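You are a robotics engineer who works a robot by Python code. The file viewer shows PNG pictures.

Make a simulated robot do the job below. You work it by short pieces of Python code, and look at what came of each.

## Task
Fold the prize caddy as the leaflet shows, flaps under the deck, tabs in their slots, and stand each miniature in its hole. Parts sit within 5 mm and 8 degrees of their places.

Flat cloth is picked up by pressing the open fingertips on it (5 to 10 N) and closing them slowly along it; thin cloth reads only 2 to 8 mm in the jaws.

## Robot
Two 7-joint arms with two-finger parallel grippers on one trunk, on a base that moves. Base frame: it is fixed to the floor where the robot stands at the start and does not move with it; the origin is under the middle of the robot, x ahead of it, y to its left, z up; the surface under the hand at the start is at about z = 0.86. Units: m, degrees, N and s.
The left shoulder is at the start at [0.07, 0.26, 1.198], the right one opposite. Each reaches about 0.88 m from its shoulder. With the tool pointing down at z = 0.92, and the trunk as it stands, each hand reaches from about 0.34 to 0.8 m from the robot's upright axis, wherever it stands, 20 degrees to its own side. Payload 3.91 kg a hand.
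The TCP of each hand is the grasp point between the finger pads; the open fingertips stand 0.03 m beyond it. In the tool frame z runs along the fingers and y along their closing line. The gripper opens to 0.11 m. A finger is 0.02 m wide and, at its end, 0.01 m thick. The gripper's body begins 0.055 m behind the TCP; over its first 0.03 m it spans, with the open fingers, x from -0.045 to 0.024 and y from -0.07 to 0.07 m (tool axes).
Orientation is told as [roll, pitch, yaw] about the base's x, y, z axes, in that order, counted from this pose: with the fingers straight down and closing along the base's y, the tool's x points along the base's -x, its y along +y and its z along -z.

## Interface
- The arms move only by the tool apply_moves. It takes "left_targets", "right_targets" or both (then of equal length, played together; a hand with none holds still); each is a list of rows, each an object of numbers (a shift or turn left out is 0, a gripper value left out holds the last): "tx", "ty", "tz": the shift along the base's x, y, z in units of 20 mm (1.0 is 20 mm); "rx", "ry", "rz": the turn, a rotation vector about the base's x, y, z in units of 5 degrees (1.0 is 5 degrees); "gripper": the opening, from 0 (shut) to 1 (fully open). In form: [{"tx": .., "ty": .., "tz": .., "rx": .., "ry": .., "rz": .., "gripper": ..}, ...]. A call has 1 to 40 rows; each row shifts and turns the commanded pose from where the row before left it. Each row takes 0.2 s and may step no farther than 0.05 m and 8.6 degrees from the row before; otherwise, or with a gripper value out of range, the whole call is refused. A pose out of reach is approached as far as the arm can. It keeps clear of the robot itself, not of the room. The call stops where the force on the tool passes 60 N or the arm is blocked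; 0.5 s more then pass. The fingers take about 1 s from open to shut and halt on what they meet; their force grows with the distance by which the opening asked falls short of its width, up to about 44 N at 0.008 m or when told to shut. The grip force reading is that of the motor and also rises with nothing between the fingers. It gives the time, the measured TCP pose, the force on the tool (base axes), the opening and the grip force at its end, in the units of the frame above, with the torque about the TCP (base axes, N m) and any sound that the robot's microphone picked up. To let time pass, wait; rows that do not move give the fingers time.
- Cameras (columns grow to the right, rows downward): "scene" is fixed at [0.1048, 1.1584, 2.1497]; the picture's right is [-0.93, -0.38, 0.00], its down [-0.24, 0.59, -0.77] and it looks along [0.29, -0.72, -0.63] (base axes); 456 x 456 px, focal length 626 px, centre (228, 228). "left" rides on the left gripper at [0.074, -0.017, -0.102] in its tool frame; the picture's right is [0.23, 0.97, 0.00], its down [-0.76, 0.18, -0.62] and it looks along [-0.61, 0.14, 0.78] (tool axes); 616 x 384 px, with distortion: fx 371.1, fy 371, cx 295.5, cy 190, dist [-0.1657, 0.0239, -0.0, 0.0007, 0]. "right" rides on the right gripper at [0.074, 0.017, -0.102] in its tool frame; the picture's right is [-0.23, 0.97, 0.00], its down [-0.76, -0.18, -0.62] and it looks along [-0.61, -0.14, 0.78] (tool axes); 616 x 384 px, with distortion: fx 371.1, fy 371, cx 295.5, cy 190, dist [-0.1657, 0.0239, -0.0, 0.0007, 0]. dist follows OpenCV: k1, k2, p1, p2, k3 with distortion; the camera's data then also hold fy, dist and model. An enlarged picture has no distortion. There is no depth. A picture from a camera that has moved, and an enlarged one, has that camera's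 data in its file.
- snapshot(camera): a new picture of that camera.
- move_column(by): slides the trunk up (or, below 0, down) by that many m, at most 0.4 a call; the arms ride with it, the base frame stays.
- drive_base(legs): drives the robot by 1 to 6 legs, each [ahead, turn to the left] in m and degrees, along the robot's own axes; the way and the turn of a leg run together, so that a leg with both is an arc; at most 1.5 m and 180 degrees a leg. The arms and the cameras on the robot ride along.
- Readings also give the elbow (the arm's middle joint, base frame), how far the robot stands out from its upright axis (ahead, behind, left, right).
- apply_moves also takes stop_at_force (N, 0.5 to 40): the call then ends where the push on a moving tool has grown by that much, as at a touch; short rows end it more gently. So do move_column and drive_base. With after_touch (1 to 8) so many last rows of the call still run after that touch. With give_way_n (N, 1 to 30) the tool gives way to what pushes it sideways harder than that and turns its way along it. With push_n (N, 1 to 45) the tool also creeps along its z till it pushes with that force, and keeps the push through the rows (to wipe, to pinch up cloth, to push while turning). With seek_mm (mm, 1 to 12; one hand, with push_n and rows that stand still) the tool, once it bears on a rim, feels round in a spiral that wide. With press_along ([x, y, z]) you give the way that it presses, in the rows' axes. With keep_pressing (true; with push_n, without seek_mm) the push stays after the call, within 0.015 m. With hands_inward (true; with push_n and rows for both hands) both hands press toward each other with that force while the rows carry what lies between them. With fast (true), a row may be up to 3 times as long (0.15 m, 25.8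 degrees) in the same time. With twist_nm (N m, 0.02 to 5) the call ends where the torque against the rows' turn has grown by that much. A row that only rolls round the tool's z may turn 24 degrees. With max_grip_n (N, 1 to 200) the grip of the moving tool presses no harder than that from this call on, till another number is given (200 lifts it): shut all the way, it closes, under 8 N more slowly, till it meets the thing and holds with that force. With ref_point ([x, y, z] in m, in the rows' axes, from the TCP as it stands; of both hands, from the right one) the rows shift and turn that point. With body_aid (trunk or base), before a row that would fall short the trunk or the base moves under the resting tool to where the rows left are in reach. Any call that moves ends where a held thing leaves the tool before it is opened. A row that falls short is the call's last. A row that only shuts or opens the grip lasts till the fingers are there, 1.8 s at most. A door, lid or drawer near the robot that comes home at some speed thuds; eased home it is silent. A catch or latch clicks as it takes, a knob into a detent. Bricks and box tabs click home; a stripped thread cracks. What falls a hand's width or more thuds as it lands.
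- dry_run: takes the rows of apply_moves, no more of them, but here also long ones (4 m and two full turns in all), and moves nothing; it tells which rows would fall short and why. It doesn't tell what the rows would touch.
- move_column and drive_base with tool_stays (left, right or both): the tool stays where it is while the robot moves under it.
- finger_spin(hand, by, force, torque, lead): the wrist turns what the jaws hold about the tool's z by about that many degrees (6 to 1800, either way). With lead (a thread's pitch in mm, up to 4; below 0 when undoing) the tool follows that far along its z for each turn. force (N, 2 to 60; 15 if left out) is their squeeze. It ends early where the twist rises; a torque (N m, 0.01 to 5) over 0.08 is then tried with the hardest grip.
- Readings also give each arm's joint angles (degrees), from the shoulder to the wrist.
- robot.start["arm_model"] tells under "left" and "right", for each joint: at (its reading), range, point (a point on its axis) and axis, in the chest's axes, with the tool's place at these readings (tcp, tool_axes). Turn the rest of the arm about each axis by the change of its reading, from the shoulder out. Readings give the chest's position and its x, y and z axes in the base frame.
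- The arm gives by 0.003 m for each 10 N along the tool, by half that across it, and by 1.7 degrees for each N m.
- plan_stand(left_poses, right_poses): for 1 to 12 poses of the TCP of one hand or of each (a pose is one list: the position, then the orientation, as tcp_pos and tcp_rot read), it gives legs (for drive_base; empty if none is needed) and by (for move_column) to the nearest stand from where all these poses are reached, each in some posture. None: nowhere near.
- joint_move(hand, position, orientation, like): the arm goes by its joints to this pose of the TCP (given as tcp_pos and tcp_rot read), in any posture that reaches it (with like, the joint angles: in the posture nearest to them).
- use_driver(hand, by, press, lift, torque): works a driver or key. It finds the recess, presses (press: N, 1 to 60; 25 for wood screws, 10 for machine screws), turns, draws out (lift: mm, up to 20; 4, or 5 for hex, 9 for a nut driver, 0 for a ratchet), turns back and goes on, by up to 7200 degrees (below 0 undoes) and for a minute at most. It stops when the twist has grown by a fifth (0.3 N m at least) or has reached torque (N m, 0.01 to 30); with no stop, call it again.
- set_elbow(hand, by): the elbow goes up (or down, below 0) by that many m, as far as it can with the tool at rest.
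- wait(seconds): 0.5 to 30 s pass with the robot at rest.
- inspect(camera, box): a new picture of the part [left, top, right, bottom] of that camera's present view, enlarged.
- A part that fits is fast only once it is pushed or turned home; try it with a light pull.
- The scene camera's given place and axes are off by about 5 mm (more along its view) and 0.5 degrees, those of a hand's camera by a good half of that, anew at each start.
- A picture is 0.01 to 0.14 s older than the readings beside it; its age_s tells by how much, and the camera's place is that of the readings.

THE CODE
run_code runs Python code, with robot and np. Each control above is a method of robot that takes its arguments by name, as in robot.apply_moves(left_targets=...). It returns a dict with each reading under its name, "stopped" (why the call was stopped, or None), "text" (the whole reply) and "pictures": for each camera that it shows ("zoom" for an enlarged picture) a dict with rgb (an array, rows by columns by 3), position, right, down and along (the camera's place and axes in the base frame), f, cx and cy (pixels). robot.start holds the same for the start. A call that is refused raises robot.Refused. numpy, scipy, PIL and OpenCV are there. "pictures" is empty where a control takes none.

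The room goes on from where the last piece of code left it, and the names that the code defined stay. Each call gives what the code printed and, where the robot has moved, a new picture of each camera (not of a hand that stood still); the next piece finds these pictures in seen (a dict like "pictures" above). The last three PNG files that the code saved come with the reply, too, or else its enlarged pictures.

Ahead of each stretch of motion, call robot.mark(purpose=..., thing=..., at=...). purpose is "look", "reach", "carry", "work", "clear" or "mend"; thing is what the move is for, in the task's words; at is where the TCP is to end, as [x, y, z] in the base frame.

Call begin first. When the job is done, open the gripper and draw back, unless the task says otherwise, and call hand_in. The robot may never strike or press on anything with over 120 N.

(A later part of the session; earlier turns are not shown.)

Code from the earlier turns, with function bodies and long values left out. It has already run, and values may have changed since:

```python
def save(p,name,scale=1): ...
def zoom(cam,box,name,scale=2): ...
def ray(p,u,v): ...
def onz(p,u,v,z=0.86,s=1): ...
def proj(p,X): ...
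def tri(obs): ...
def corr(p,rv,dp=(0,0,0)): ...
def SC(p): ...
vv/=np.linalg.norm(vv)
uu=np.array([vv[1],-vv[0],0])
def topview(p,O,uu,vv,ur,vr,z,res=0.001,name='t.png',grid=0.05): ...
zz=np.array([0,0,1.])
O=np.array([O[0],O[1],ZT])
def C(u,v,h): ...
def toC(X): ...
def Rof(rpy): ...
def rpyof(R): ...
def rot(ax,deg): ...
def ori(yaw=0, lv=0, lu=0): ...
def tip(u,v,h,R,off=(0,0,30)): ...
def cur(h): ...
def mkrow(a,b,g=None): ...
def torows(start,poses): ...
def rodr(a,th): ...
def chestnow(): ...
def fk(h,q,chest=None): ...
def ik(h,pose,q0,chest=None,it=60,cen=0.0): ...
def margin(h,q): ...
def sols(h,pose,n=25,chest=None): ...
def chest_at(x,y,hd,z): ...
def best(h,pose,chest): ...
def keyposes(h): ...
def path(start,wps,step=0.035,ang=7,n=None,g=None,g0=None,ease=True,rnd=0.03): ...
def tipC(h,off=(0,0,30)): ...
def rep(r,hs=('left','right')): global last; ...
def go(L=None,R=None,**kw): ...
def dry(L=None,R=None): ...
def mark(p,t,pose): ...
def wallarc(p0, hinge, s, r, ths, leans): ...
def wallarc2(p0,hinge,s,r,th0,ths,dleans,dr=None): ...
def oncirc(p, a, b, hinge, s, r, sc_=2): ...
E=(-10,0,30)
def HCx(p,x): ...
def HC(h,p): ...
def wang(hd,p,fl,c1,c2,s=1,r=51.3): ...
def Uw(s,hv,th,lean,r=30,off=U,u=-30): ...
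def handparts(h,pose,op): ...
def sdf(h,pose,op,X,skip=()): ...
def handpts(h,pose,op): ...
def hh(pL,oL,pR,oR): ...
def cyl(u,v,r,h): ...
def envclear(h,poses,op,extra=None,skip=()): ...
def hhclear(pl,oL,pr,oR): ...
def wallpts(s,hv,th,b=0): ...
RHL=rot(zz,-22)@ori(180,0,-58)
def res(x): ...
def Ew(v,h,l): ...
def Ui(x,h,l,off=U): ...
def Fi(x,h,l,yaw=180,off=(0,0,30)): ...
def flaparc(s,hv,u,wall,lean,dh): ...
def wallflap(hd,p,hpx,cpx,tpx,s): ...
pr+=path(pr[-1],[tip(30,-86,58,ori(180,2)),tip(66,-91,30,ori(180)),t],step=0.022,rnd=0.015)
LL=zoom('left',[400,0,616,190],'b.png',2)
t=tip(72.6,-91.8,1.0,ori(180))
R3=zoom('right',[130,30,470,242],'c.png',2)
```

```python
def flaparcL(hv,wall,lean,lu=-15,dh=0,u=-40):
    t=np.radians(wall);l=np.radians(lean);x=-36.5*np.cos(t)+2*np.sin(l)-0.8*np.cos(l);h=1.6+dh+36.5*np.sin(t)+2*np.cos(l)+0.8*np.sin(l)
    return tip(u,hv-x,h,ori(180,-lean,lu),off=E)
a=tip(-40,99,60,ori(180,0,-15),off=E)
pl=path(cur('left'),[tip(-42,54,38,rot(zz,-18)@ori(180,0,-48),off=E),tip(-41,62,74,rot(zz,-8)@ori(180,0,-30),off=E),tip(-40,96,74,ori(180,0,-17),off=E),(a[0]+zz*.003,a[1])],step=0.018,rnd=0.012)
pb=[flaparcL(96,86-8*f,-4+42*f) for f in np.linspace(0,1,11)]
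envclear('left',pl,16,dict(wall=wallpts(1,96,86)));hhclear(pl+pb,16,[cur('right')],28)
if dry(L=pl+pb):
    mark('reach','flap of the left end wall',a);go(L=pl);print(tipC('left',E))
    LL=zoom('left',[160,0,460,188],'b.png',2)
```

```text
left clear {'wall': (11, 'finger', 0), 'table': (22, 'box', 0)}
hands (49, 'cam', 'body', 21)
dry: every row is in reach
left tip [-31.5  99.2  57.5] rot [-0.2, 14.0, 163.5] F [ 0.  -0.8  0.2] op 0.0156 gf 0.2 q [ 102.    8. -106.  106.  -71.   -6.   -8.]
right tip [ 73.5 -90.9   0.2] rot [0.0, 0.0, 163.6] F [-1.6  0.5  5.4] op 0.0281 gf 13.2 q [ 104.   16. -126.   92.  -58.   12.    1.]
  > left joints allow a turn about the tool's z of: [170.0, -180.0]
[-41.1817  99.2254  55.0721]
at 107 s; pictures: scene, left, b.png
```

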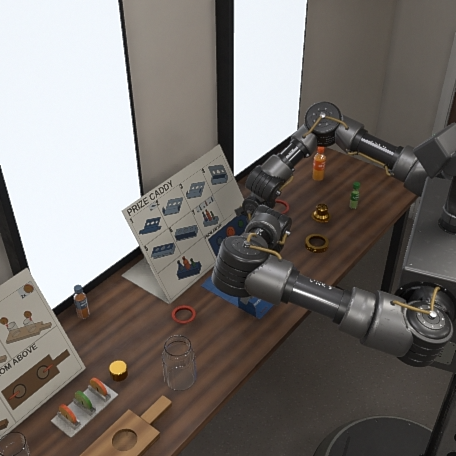

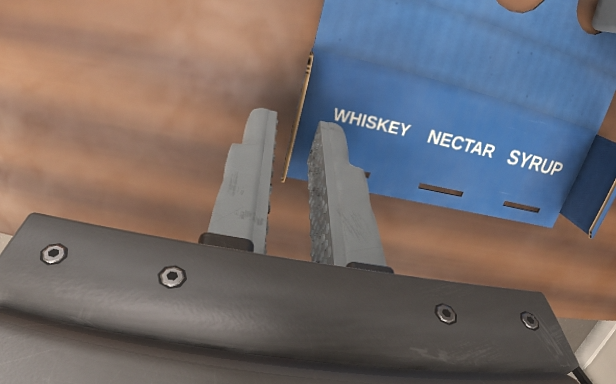

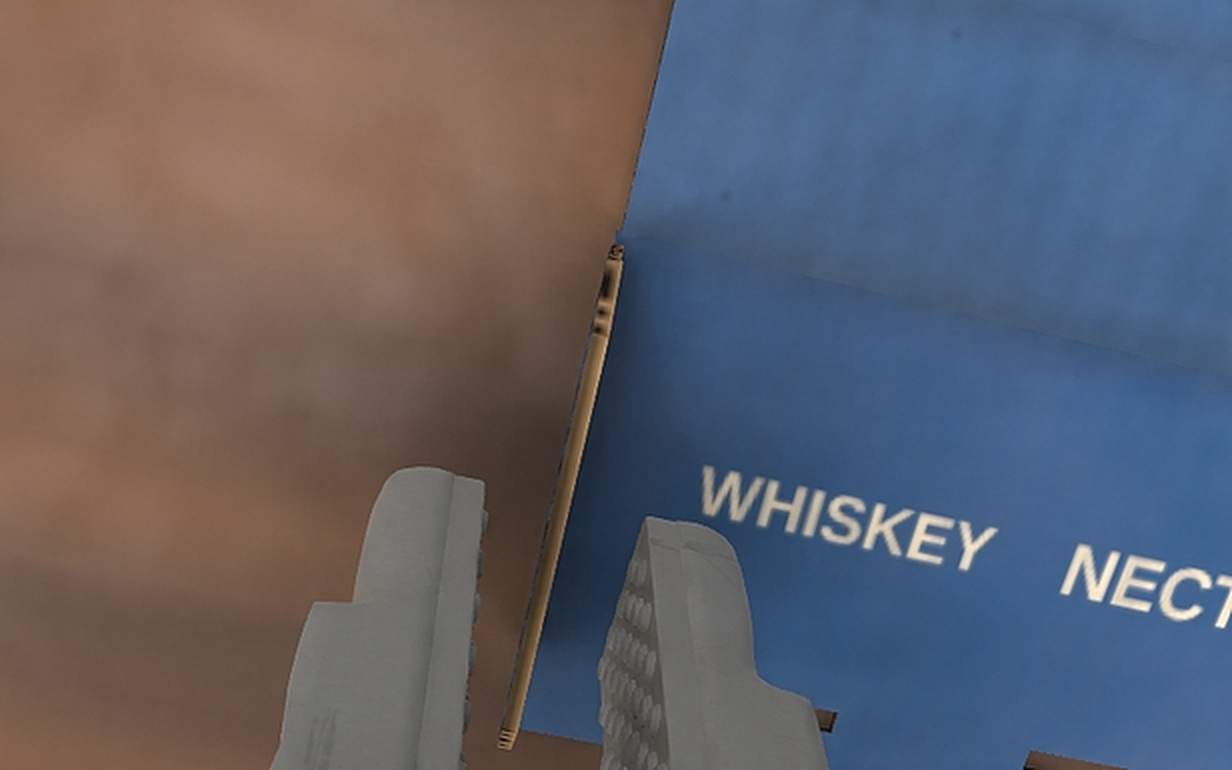

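```python
q=HC('left',LL);h=toC(onz(q,623,245,z=0.8616,s=2));print(h,toC(onz(q,608,337,z=0.913,s=2)),toC(onz(q,518,729,z=0.913,s=2)))
LR=zoom('left',[500,120,616,250],'a.png',2)
HL=h[1]
a=flaparcL(HL,86,-4,dh=0.5)
pb=[flaparcL(HL,86-8*f,-4+42*f,dh=0.5) for f in np.linspace(0.1,1,10)]
go(L=[tip(-40,99.6,50,ori(180,2,-15),off=E),tip(-40,99.6,44,ori(180,3.5,-15),off=E),a,a+(0,),a])
mark('work','fold in the left flap',pb[-1]);go(L=pb+[pb[-1]]*2)
LL=zoom('left',[160,0,460,188],'b.png',2)
```

```text
[-1.0069 94.4071  1.6   ] [-7.4476 99.2077 53.    ] [-52.3305  99.3173  53.    ]
left tip [-30.8 100.   45.2] rot [4.4, 14.9, 165.0] F [-0.7 -0.2 -0.1] op 0.0006 gf 44.2 q [ 100.   11. -106.  108.  -67.   -9.  -10.]
right tip [ 73.5 -90.9   0.2] rot [0.0, 0.0, 163.5] F [ 0.4 -0.3  5.2] op 0.0281 gf 13.5 q [ 104.   16. -126.   91.  -58.   12.    1.]
  > left_mean force: [-0.33, 0.37, -0.19]
  > right_mean force: [0.38, -0.77, 5.35]
  > left joints allow a turn about the tool's z of: [170.0, -180.0]
left tip [-29.9  99.6  40.1] rot [-36.4, 12.4, 154.6] F [ 0.4 -0.1  2.6] op 0.0006 gf 43.8 q [ 107.  -24. -126.   91.  -83.    2.   -2.]
right tip [ 73.4 -90.9   0.2] rot [0.0, -0.1, 163.5] F [0.1 0.3 5.9] op 0.0281 gf 13.2 q [ 104.   16. -126.   91.  -58.   12.    1.]
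  > left hand out of reach, approached as far as the arm can: row 10 (row 10: joint 2, 5 at its end (1 is at the shoulder); short by 0.003 m and 3.0 degrees)
  > left joints allow a turn about the tool's z of: [170.0, -170.0]
at 112 s; pictures: scene, left, a.png, b.png
```

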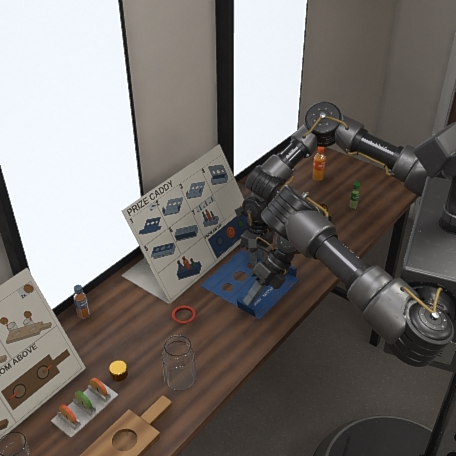

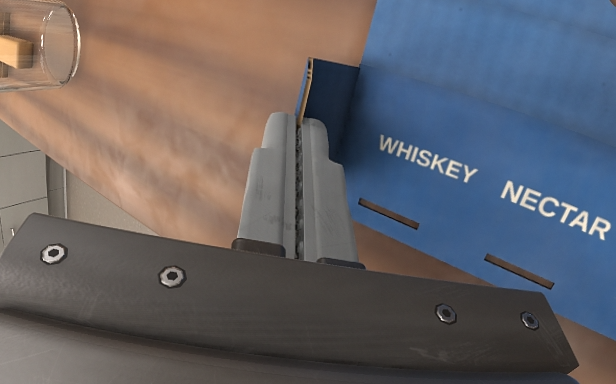

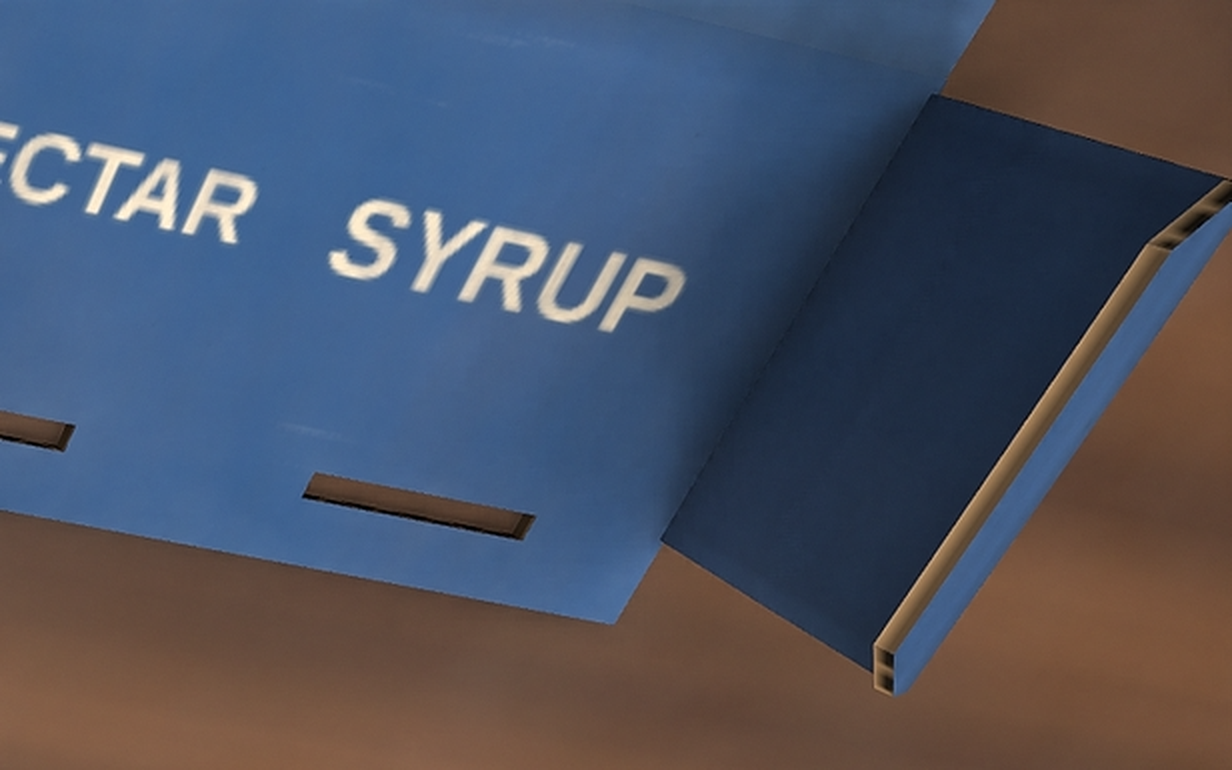

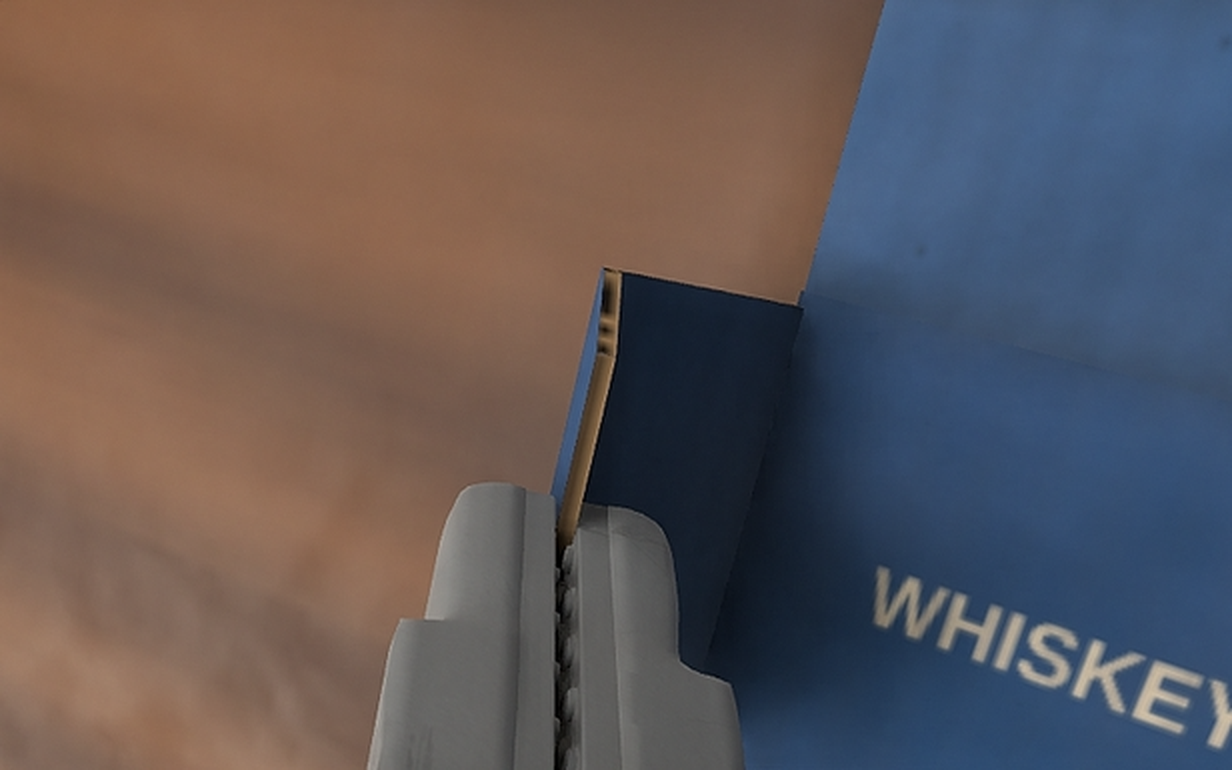

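```python
def Fl(x,h,l,lu=0): return tip(-30,HL-x,h,ori(180,-l,lu))
p,R=cur('left')
pl=[(p,R,13),Fl(-4,45,31,-12),Fl(-4,50,25,-9),Fl(-5,55,18,-6),Fl(-6,58,11,-3),Fl(-7,58,6,-1)+(0,),Fl(-7,56.5,3),Fl(-7,55.5,3)]
mark('reach','edge of the left flap',pl[-1]);go(L=pl)
LL=zoom('left',[160,0,460,188],'b.png',2)
```

```text
left tip [-30.1 100.7  56.9] rot [-3.1, -0.3, 163.6] F [ 0.5 -0.4  0.1] op 0.0 gf 33.9 q [ 108.    0. -117.   92.  -66.   16.  -15.]
right tip [ 73.5 -90.8   0.2] rot [0.0, 0.1, 163.7] F [ 0.  -0.1  5.5] op 0.0281 gf 13.3 q [ 104.   16. -126.   91.  -58.   12.    1.]
  > left joints allow a turn about the tool's z of: [170.0, -190.0]
at 114 s; pictures: scene, left, b.png
```

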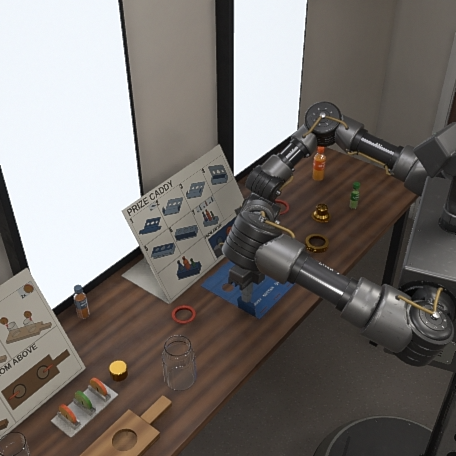

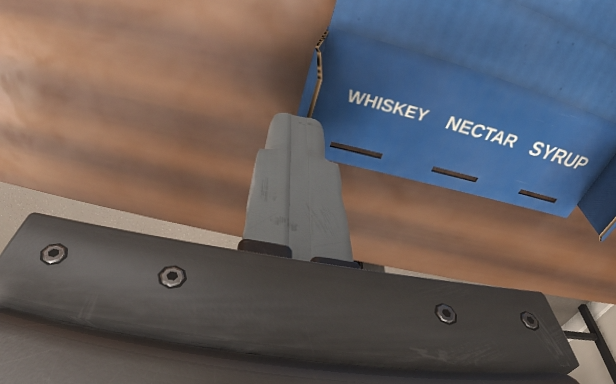

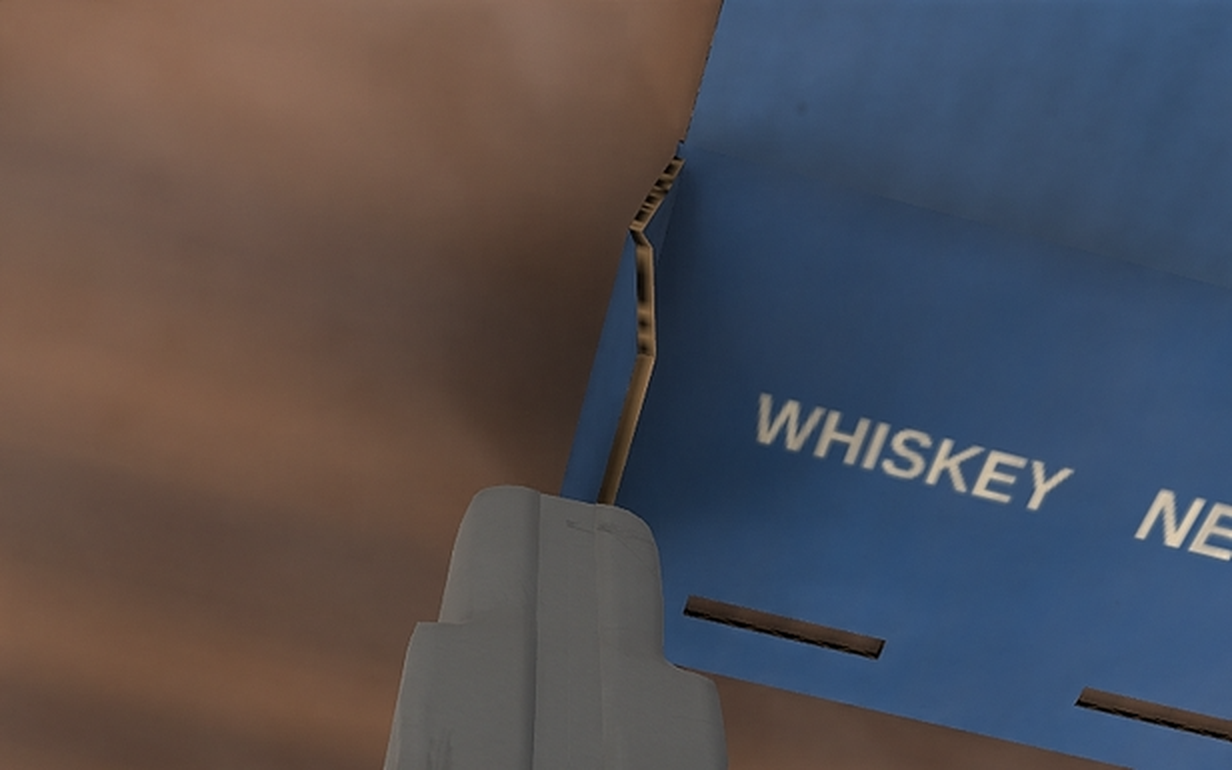

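```python
wallflap('left',LL,(684,160),(645,232),(654,357),1)
q=HC('left',LL);HL=toC(onz(q,684,160,z=0.8616,s=2))[1];x0=HL-toC(onz(q,638,355,z=0.9125,s=2))[1];print(HL,x0)
pl=[Fl(x0-0.5,55,3),Fl(x0,52.5,3),Fl(x0+2,50.2,4),Fl(x0+6,48.5,5),Fl(7,46.8,6)]
mark('work','fold in the left flap',Fl(17,27.4,25));r=go(L=pl+[pl[-1]]*2,stop_at_force=20)
LL=zoom('left',[160,0,460,188],'a.png',2)
if 0.8<r['left_mean force'][2]<6:
    pl=[Fl(11.8,44.5,9),Fl(16.4,40.5,13),Fl(18.8,36,18),Fl(19.3,32,23),Fl(18.4,29.6,25),Fl(16.8,27.4,25)]
    go(L=pl+[pl[-1]]*2,stop_at_force=12)
    LL=zoom('left',[160,0,460,188],'b.png',2)
```

```text
hinge [ 1.2 94.   1.6] wall (82.1, 2.1) flap abs [(-112.9, -15.7), (101.4, -5.0)]
94.00947381330586 -3.639481865935821
left tip [-29.   87.7  47.4] rot [-5.8, 0.1, 163.7] F [ 0.1 -1.1  1.1] op 0.0 gf 33.9 q [ 107.   -4. -117.   90.  -67.   16.  -14.]
right tip [ 73.5 -90.8   0.2] rot [0.0, 0.1, 163.7] F [ 0.4 -1.7  6.5] op 0.0279 gf 12.9 q [ 104.   16. -126.   91.  -58.   12.    1.]
  > left_mean force: [0.95, -0.56, 2.51]
  > right_mean force: [0.2, 0.24, 6.03]
  > left joints allow a turn about the tool's z of: [170.0, -190.0]
left tip [-31.   76.4  27.3] rot [-25.1, 0.1, 163.6] F [-1.1 -1.3  3.2] op 0.0 gf 34.1 q [ 105.  -22. -126.   78.  -78.   18.  -13.]
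right tip [ 73.5 -90.8   0.2] rot [0.0, 0.1, 163.6] F [0.8 0.6 4.9] op 0.0279 gf 13.5 q [ 104.   16. -126.   91.  -58.   12.    1.]
  > left_mean force: [-1.22, -0.78, 3.42]
  > right_mean force: [0.59, 0.28, 5.8]
  > left joints allow a turn about the tool's z of: [160.0, -180.0]
at 118 s; pictures: scene, left, a.png, b.png
```

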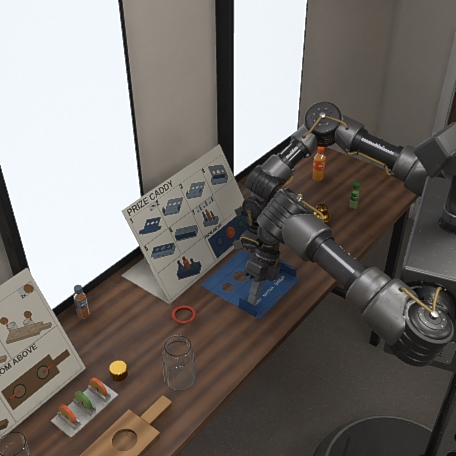

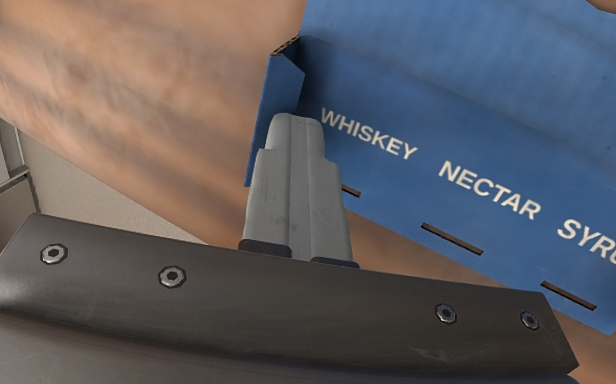

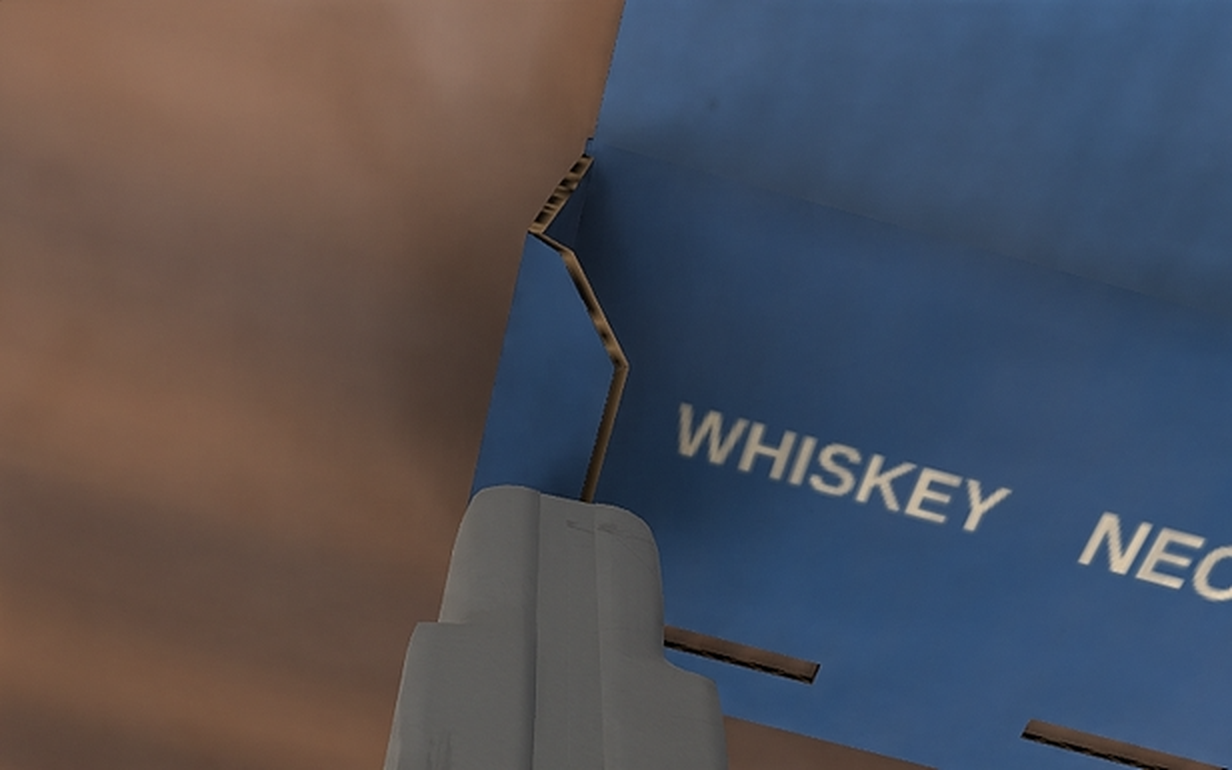

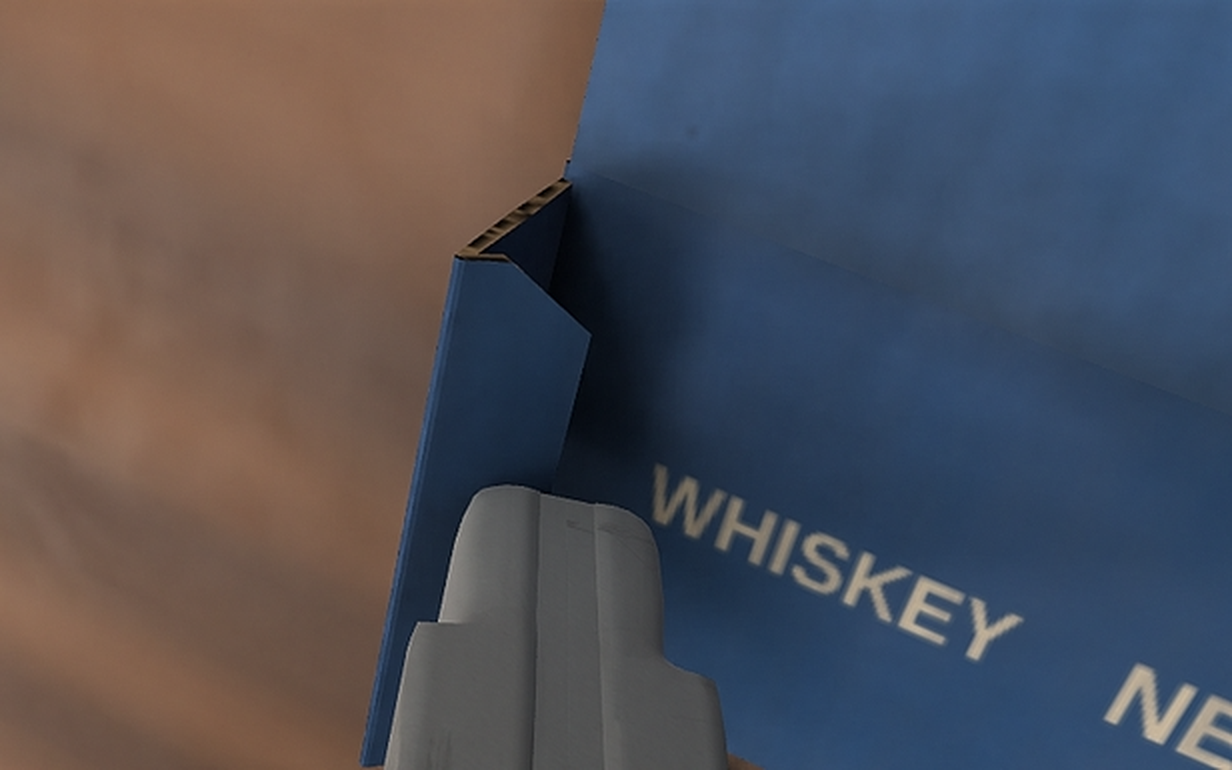

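```python
hL=tip(-38,36,5,RHL,off=E)
pl=[Fl(19,31,23),Fl(22,36,20),Fl(24,42,17,-2),Fl(26,50,13,-6),Fl(34,55,8,-12)+(16,)]
pl+=path(pl[-1],[tip(-36,42,42,rot(zz,-14)@ori(180,0,-38),off=E),hL],step=0.018,ang=7.5,rnd=0.012)
envclear('left',pl[4:],16,dict(wall=wallpts(1,94,88,62)));hhclear(pl,16,[cur('right')],28)
hingeB=C(1.8,-92,1.2)
def bigarc(p0,ths): return [(hingeB+rot(vv,-t)@(p0[0]-hingeB),rot(vv,-t)@p0[1]) for t in ths]
arc=bigarc(cur('right'),np.arange(10,91,5));print([hh(hL,16,a,28)[0] for a in arc]);envclear('right',arc,28,dict(wall=wallpts(-1,-105,90,62)))
if dry(L=pl):
    mark('reach','base of the caddy, to hold it down',hL);go(L=pl);print(tipC('left',E))
    mark('work','hold the base of the caddy down',tip(-38,36,1.5,RHL,off=E))
    rep(robot.apply_moves(left_targets=[{}]*3,push_n=14,press_along=[0,0,-1],keep_pressing=True));print(tipC('left',E))
dry(R=bigarc(cur('right'),np.arange(5,91,5)))
```

```text
left clear {'wall': (10, 'finger', 2), 'table': (21, 'box', 10)}
hands (21, 'wrist', 'wrist', 0)
[105, 102, 98, 95, 91, 88, 83, 76, 65, 53, 42, 30, 20, 13, 12, 12, 12]
right clear {'wall': (19, 'box', 13), 'table': (18, 'wrist', 16)}
dry: every row is in reach
left tip [-33.4  35.9  11.6] rot [0.0, 57.6, 141.8] F [-0.2  0.7  0. ] op 0.0159 gf 0.1 q [  83.   18. -127.  124.   11.  -65.  -84.]
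right tip [ 73.5 -90.8   0.2] rot [0.0, 0.1, 163.7] F [-0.3  1.2  5.2] op 0.0279 gf 13.2 q [ 104.   16. -126.   92.  -58.   13.    1.]
  > left joints allow a turn about the tool's z of: [100.0, -330.0]
[-38.3236  37.9115   3.1819]
left tip [-31.   33.7  10.5] rot [0.2, 58.4, 141.9] F [ 0.  -0.5 11.7] op 0.0159 gf 0.0 q [  82.   18. -128.  123.   16.  -65.  -89.]
right tip [ 73.5 -90.8   0.2] rot [0.0, 0.2, 163.7] F [1.2 1.  5.3] op 0.0279 gf 13.6 q [ 104.   16. -126.   91.  -58.   12.    1.]
  > left_mean force: [-0.24, 0.35, 9.58]
  > left_still pressing with: 14
  > right_mean force: [1.35, -0.25, 4.6]
  > left joints allow a turn about the tool's z of: [100.0, -330.0]
[-35.8633  35.6468   1.9632]
dry: right hand would fall short: row 12, 13, 14, 15, 16, 17, 18 (row 12: joint 3, 5 at its end (1 is at the shoulder); short by 0.007 m and 5.0 degrees; another posture of the arm reaches the last pose; with body_aid the robot looks for a place from which the rows are in reach)
at 122 s; pictures: scene, left
```

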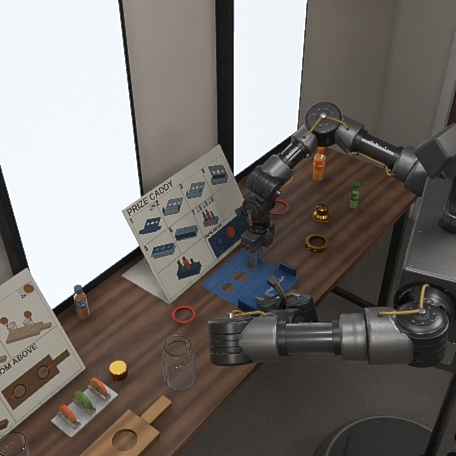

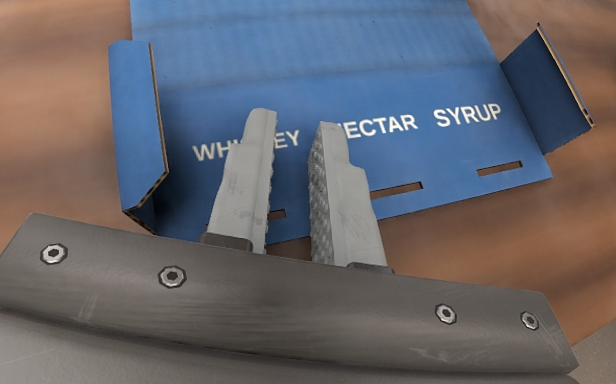

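```python
hingeB=C(2.3,-92,1.2)
ths=np.r_[1,2.5,np.linspace(4.5,52.5,21),54]
pr=[(p+zz*0.0015,R) for p,R in bigarc(cur('right'),ths)]
if dry(R=pr):
    mark('work','fold up the back wall',pr[-1]);r=go(R=pr+[pr[-1]]*2);print(r['right_torque'])
S8=SC(zoom('scene',[205,215,325,335],'b.png',2))
```

```text
dry: every row is in reach
STOPPED stopped in row 23 (right hand): the held thing left the tool; the commanded pose is now the measured one
left tip [-30.6  34.3  10.4] rot [0.3, 58.5, 142.1] F [-0.9  0.6 13.5] op 0.0159 gf 0.0 q [  82.   18. -128.  123.   17.  -65.  -89.]
right tip [ 44.5 -91.7  54.9] rot [-0.1, 51.3, 163.7] F [-0.1  0.2  0.5] op 0.0192 gf 0.0 q [ 110.  -13. -143.  128.  -80.  -39.   73.]
  > left_still pressing with: 14
  > right joints allow a turn about the tool's z of: [100.0, -240.0]
  > stopped in row 23 (right hand): the held thing left the tool; the commanded pose is now the measured one
[0.02, 0.03, 0.02]
at 127 s; pictures: scene, right, b.png
```

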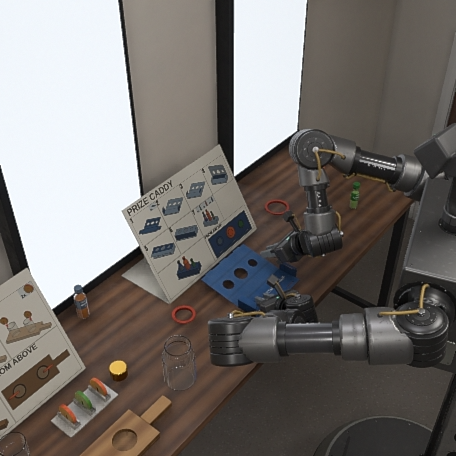

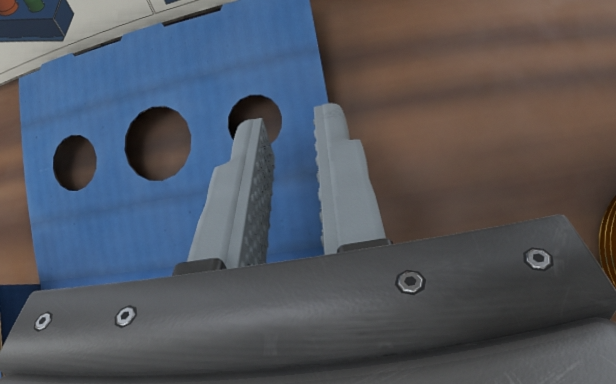

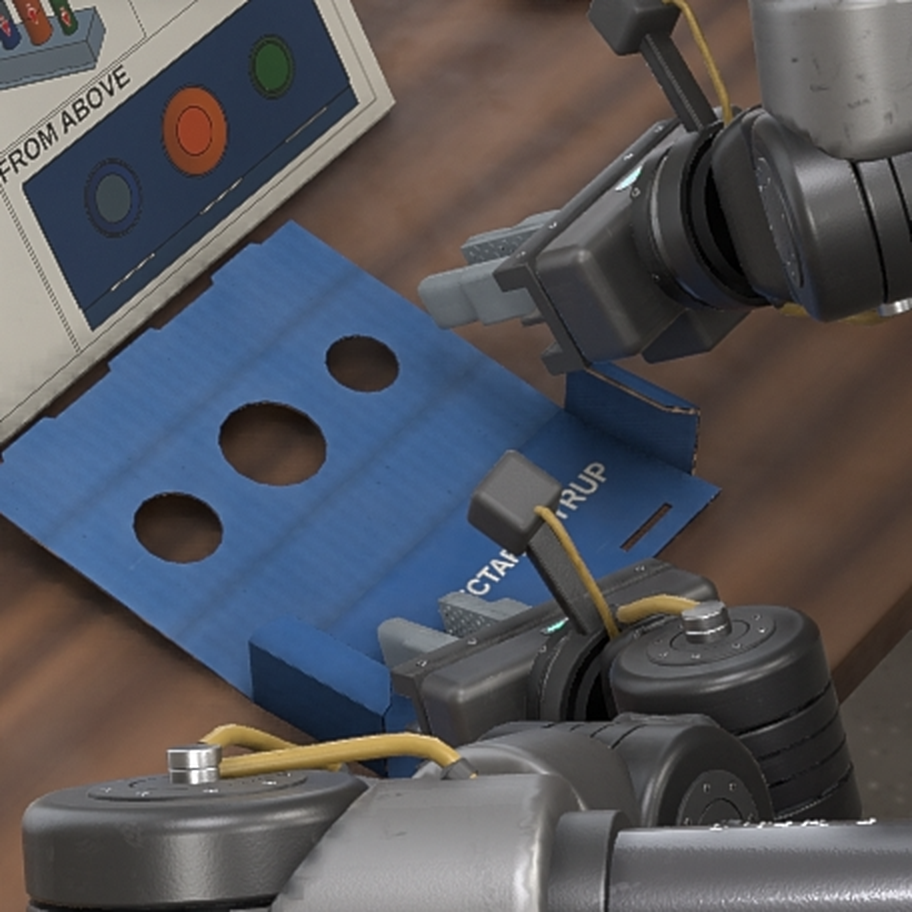

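```python
H1,LA,LB,LCc,TAB=0.8,37.8,63.8,35.8,3.6
def chain(s,a1,a2=0,a3=0,n=0):
    # point s mm along the big panel from the back crease, n mm out from its inner face -> (u,h)
    u,h=H1,1.6;A=0
    for L,a in((LA,a1),(LB,a2),(999,a3)):
        A+=a;d=min(s,L);u+=d*np.cos(np.radians(A));h+=d*np.sin(np.radians(A));s-=d
        if s<=0:break
    return u+n*np.sin(np.radians(A)),h-n*np.cos(np.radians(A))
def bigpts(a1,a2=0,a3=0,v0=-105.5,v1=93.5):
    return np.array([C(chain(s,a1,a2,a3)[0],v,chain(s,a1,a2,a3)[1]) for s in np.linspace(0,141,36) for v in np.linspace(v0,v1,41)])
def onv(q,a,b,v,s=1):
    o,d=ray(q,a/s,b/s);t=(v-toC(o)[1])/(d@vv*1000);return toC(o+t*d)
def angbig(q,a,b,r,s=1,c=None):
    c=(H1,1.6) if c is None else c
    o,d=ray(q,a/s,b/s);oc=toC(o);o2=np.array([oc[0]-c[0],oc[2]-c[1]]);d2=np.array([d@uu,d[2]])
    return [(round(float(np.degrees(np.arctan2(*(o2+t*d2)[::-1]))),1),round(float(oc[1]+t*(d@vv)),1)) for t in np.real(np.roots([d2@d2,2*o2@d2,o2@o2-r*r]))]
for a,b,v in((178,527,55),(273,443,-3),(362,363,-60.5)): x=onv(S8,a,b,v,2);print(x,np.degrees(np.arctan2(x[2]-1.6,x[0]-H1)))
x=onv(S8,291,219,-100,2);print(x,np.degrees(np.arctan2(x[2]-1.6,x[0]-H1)))
print(angbig(S8,291,219,137.4,2))
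R4=zoom('right',[0,0,400,300],'a.png',2);LL=zoom('left',[380,0,616,200],'b.png',2)
```

```text
[70.999  55.     15.6967] 11.354621060364494
[70.2642 -3.     16.606 ] 12.18999521352887
[ 70.3914 -60.5     16.8758] 12.380459780153863
[ 136.0312 -100.       29.6499] 11.718237858714652
[(12.4, -98.6), (56.9, -19.8)]
at 127 s; pictures: a.png, b.png
```

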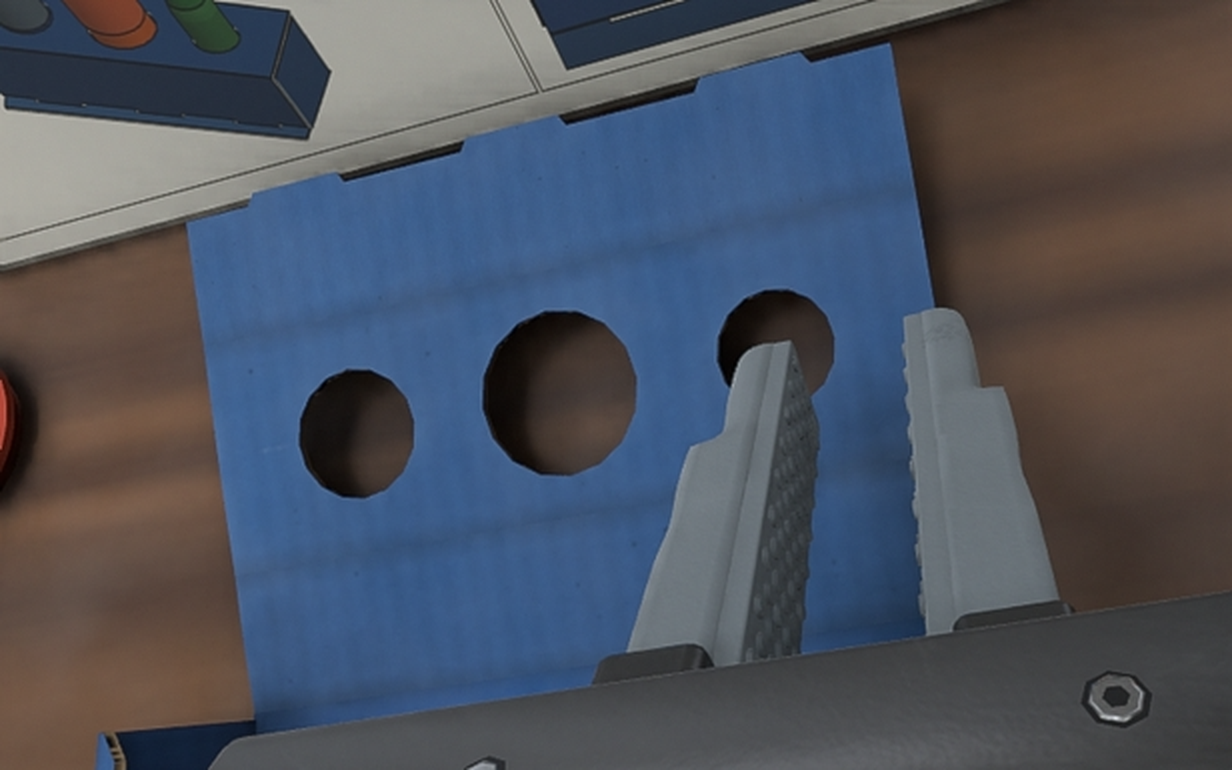

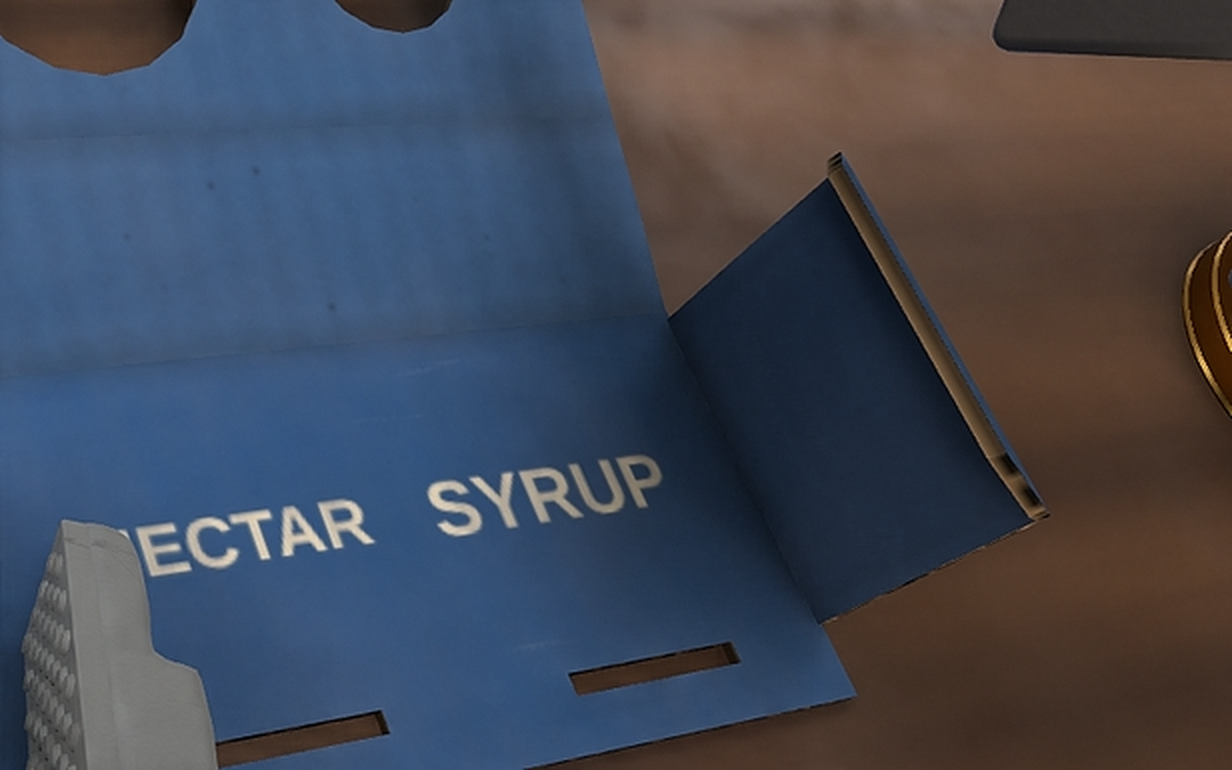

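```python
q=HC('right',R4);print(angbig(q,890,43,137.4,2),angbig(q,186,223,137.4,2))
VE=-105.5
def oriR(lean,az): return rot(zz,az)@ori(270,-lean)
Rr=oriR(50,0);print('tool y . u',Rr[:,1]@uu,'x',Rr[:,0]@vv,Rr[2,0])
sy=-np.sign(Rr[:,1]@uu)   # tool y sign of the front finger
def contactpose(a1,a2,rE,pE,lean,az):
    R=oriR(lean,az);u,h=chain(rE,a1,a2,0,30);A=np.radians(a1+a2);nrm=uu*np.sin(A)-zz*np.cos(A)
    ps=tip(u,VE+pE,h,R,off=(-10,sy*9,30))
    X=np.array([C(chain(s,a1,a2,0,1.6)[0],v,chain(s,a1,a2,0,1.6)[1]) for s in np.arange(45,138,1.0) for v in np.arange(VE,VE+40,1.0)])
    for i in range(25):
        d=sdf('right',ps,0,X)[0].min();ps=(ps[0]-nrm*(d-0.7)/1000,R)
        if d<0.8:break
    return (ps[0]-nrm*0.0012,R)
Rs=oriR(50,-22)
s0=tip(104,VE-10,18,Rs,off=(10,sy*9,30));s1=tip(104,VE+5,18,Rs,off=(10,sy*9,30))
print('wrist dir',np.round([-Rs[:,2]@uu,-Rs[:,2]@vv],2))
pre=path(cur('right'),[tip(70,-112,62,rot(zz,25)@ori(180,0,-48)),tip(102,-130,30,oriR(50,-30)),s0],step=0.015,ang=7,g=0,rnd=0.01)
spec=[(15,0,99,-4,50,-22),(20,0,96,-2,50,-22),(26,0,93,-1,50,-21),(33,0,90,0,49,-19),(41,0,88,1,47,-16),(49,0,86,2,45,-13),(57,0,85,4,43,-10),(65,0,85,6,41,-7),(73,0,85,7,39,-4),(80,0,85,8,37,-2),(85,0,85,9,36,0)]
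up=[s1]+[contactpose(*s) for s in spec]
for x in up: print(np.round(toC(x[0]+x[1]@np.array([-10,sy*9,30])/1000),1))
envclear('right',pre,10,dict(big=bigpts(12),wall=wallpts(-1,-106,90,62)));envclear('right',up,0,dict(wall=wallpts(-1,-106,90,62)))
hhclear([cur('left')],16,pre+up,0)
dry(R=pre+up)
```

```text
[(13.2, -106.5), (71.7, -108.7)] [(14.1, 86.2), (71.4, -35.3)]
tool y . u 1.0 x 0.6427876096865394 0.7660444431189781
wrist dir [-0.29 -0.71]
[  99.2 -112.4    2.7]
[ 102.4 -109.5    4.8]
[  99.4 -107.5   11.3]
[  95.1 -106.5   20.4]
[  89.6 -105.5   30.1]
[  85.7 -104.5   38. ]
[  77.7 -103.5   48.7]
[  68.9 -101.5   58.8]
[ 58.1 -99.5  68.7]
[ 44.1 -98.5  77.2]
[ 30.3 -97.5  82.7]
[ 19.3 -96.5  85.3]
right clear {'big': (11, 'finger', 11), 'wall': (30, 'box', 0), 'table': (32, 'box', 12), 'leaflet': (41, 'body', 12)}
right clear {'leaflet': (37, 'body', 1), 'table': (32, 'box', 0)}
hands (62, 'body', 'body', 0)
dry: every row is in reach
at 127 s; pictures: scene
```

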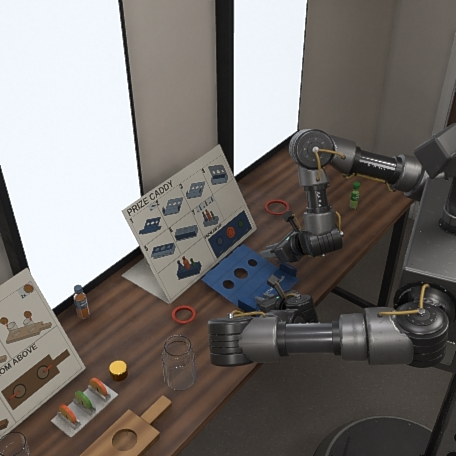

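```python
mark('reach','underside of the deck',s0);go(R=pre);print(tipC('right',(10,sy*9,30)),tipC('right',(-10,sy*9,30)))
R4=zoom('right',[100,0,500,250],'a.png',2)
```

```text
left tip [-30.4  33.6  10.4] rot [0.3, 58.5, 142.0] F [-0.5 -0.6 14.6] op 0.0159 gf 0.1 q [  81.   18. -128.  123.   17.  -65.  -90.]
right tip [ 110.9 -126.3   11.1] rot [0.0, 49.7, -128.0] F [-0.3  0.4  0.6] op 0.0 gf 26.7 q [  88.   54. -119.  108.  -12.   -6.  -98.]
  > left_still pressing with: 14
  > right joints allow a turn about the tool's z of: [280.0, -80.0]
[ 104.9575 -116.9414   18.723 ] [ 100.1795 -128.9625    3.4696]
at 130 s; pictures: scene, right, a.png
```

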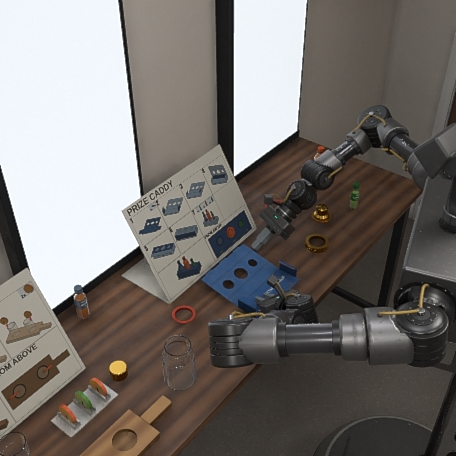

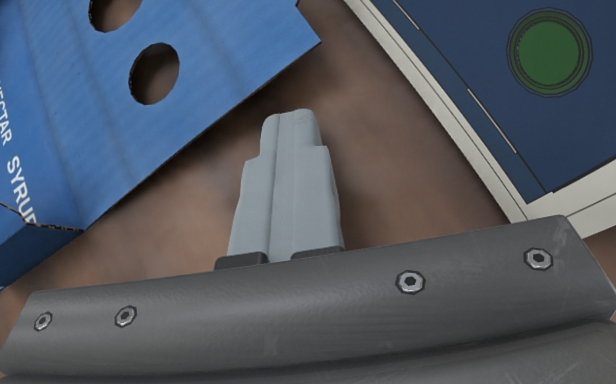

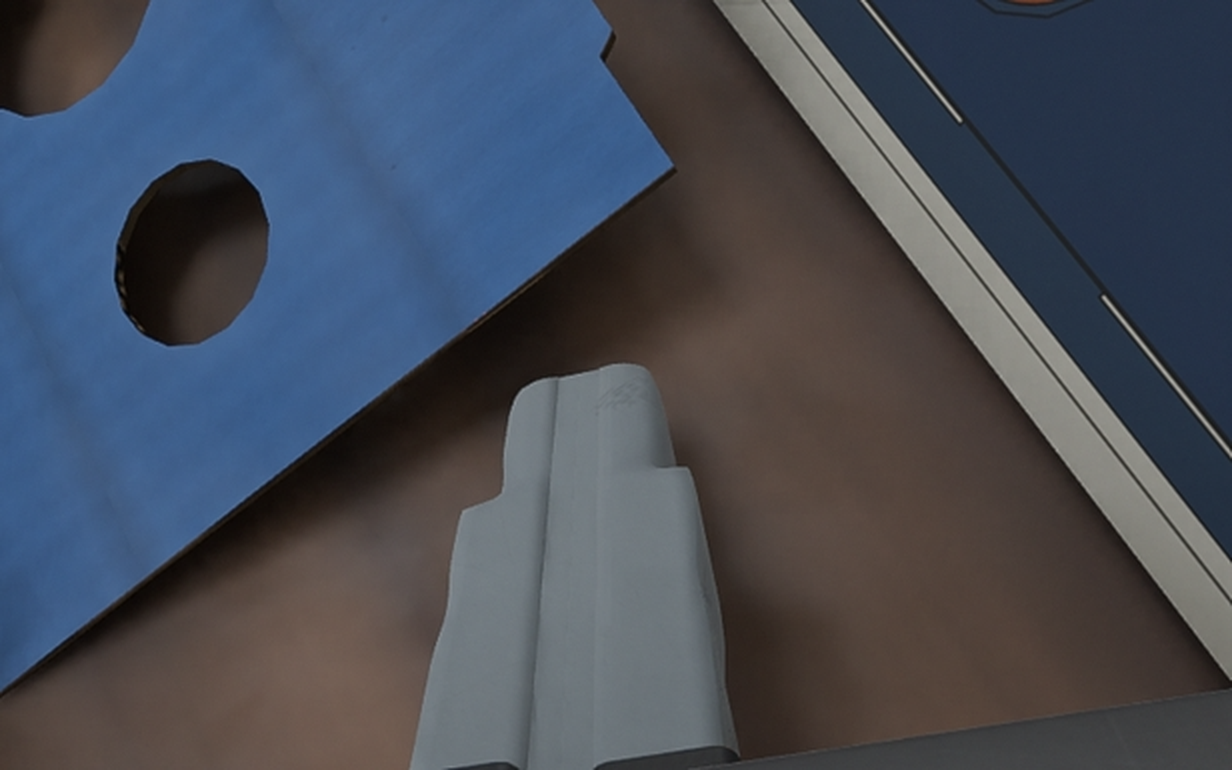

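```python
print(angbig(HC('right',R4),674,167,137.4,2))
mark('work','fold up the back wall',up[-1])
r=go(R=[tip(104,VE-2,17.5,Rs,off=(10,sy*9,30))]+up[:3],stop_at_force=8)
if not r['stopped']:
    r=go(R=up[3:]+[up[-1]]*2)
R4=zoom('right',[100,0,500,250],'a.png',2);S8=SC(zoom('scene',[215,205,335,325],'b.png',2));LL=zoom('left',[0,0,616,384],'c.png',2)
```

```text
[(13.4, -109.6), (13.4, -109.6)]
left tip [-30.7  33.3  10.8] rot [0.2, 58.5, 142.0] F [-0.   1.2 13.7] op 0.0159 gf 0.0 q [  81.   18. -128.  123.   17.  -65.  -90.]
right tip [ 111.1 -105.    17.8] rot [0.1, 50.4, -128.7] F [ 0.7 -2.3 -0.3] op 0.0 gf 27.0 q [  88.   52. -117.  108.  -12.   -8.  -96.]
  > left_still pressing with: 14
  > right joints allow a turn about the tool's z of: [270.0, -80.0]
left tip [-30.5  33.6  10.8] rot [0.3, 58.5, 142.1] F [ 0.7 -0.2 13.1] op 0.0159 gf 0.0 q [  81.   18. -128.  123.   17.  -65.  -90.]
right tip [ 28.2 -88.7  93.2] rot [0.1, 35.7, -106.4] F [ 1.9 -0.9 -0.7] op 0.0 gf 26.6 q [ 107.   46. -118.  116.  -35.    6.  -92.]
  > left_mean force: [-0.1, 0.19, 13.32]
  > left_still pressing with: 14
  > right_mean force: [0.79, -1.65, -0.86]
  > right joints allow a turn about the tool's z of: [260.0, -80.0]
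at 134 s; pictures: scene, right, a.png, b.png, c.png
```

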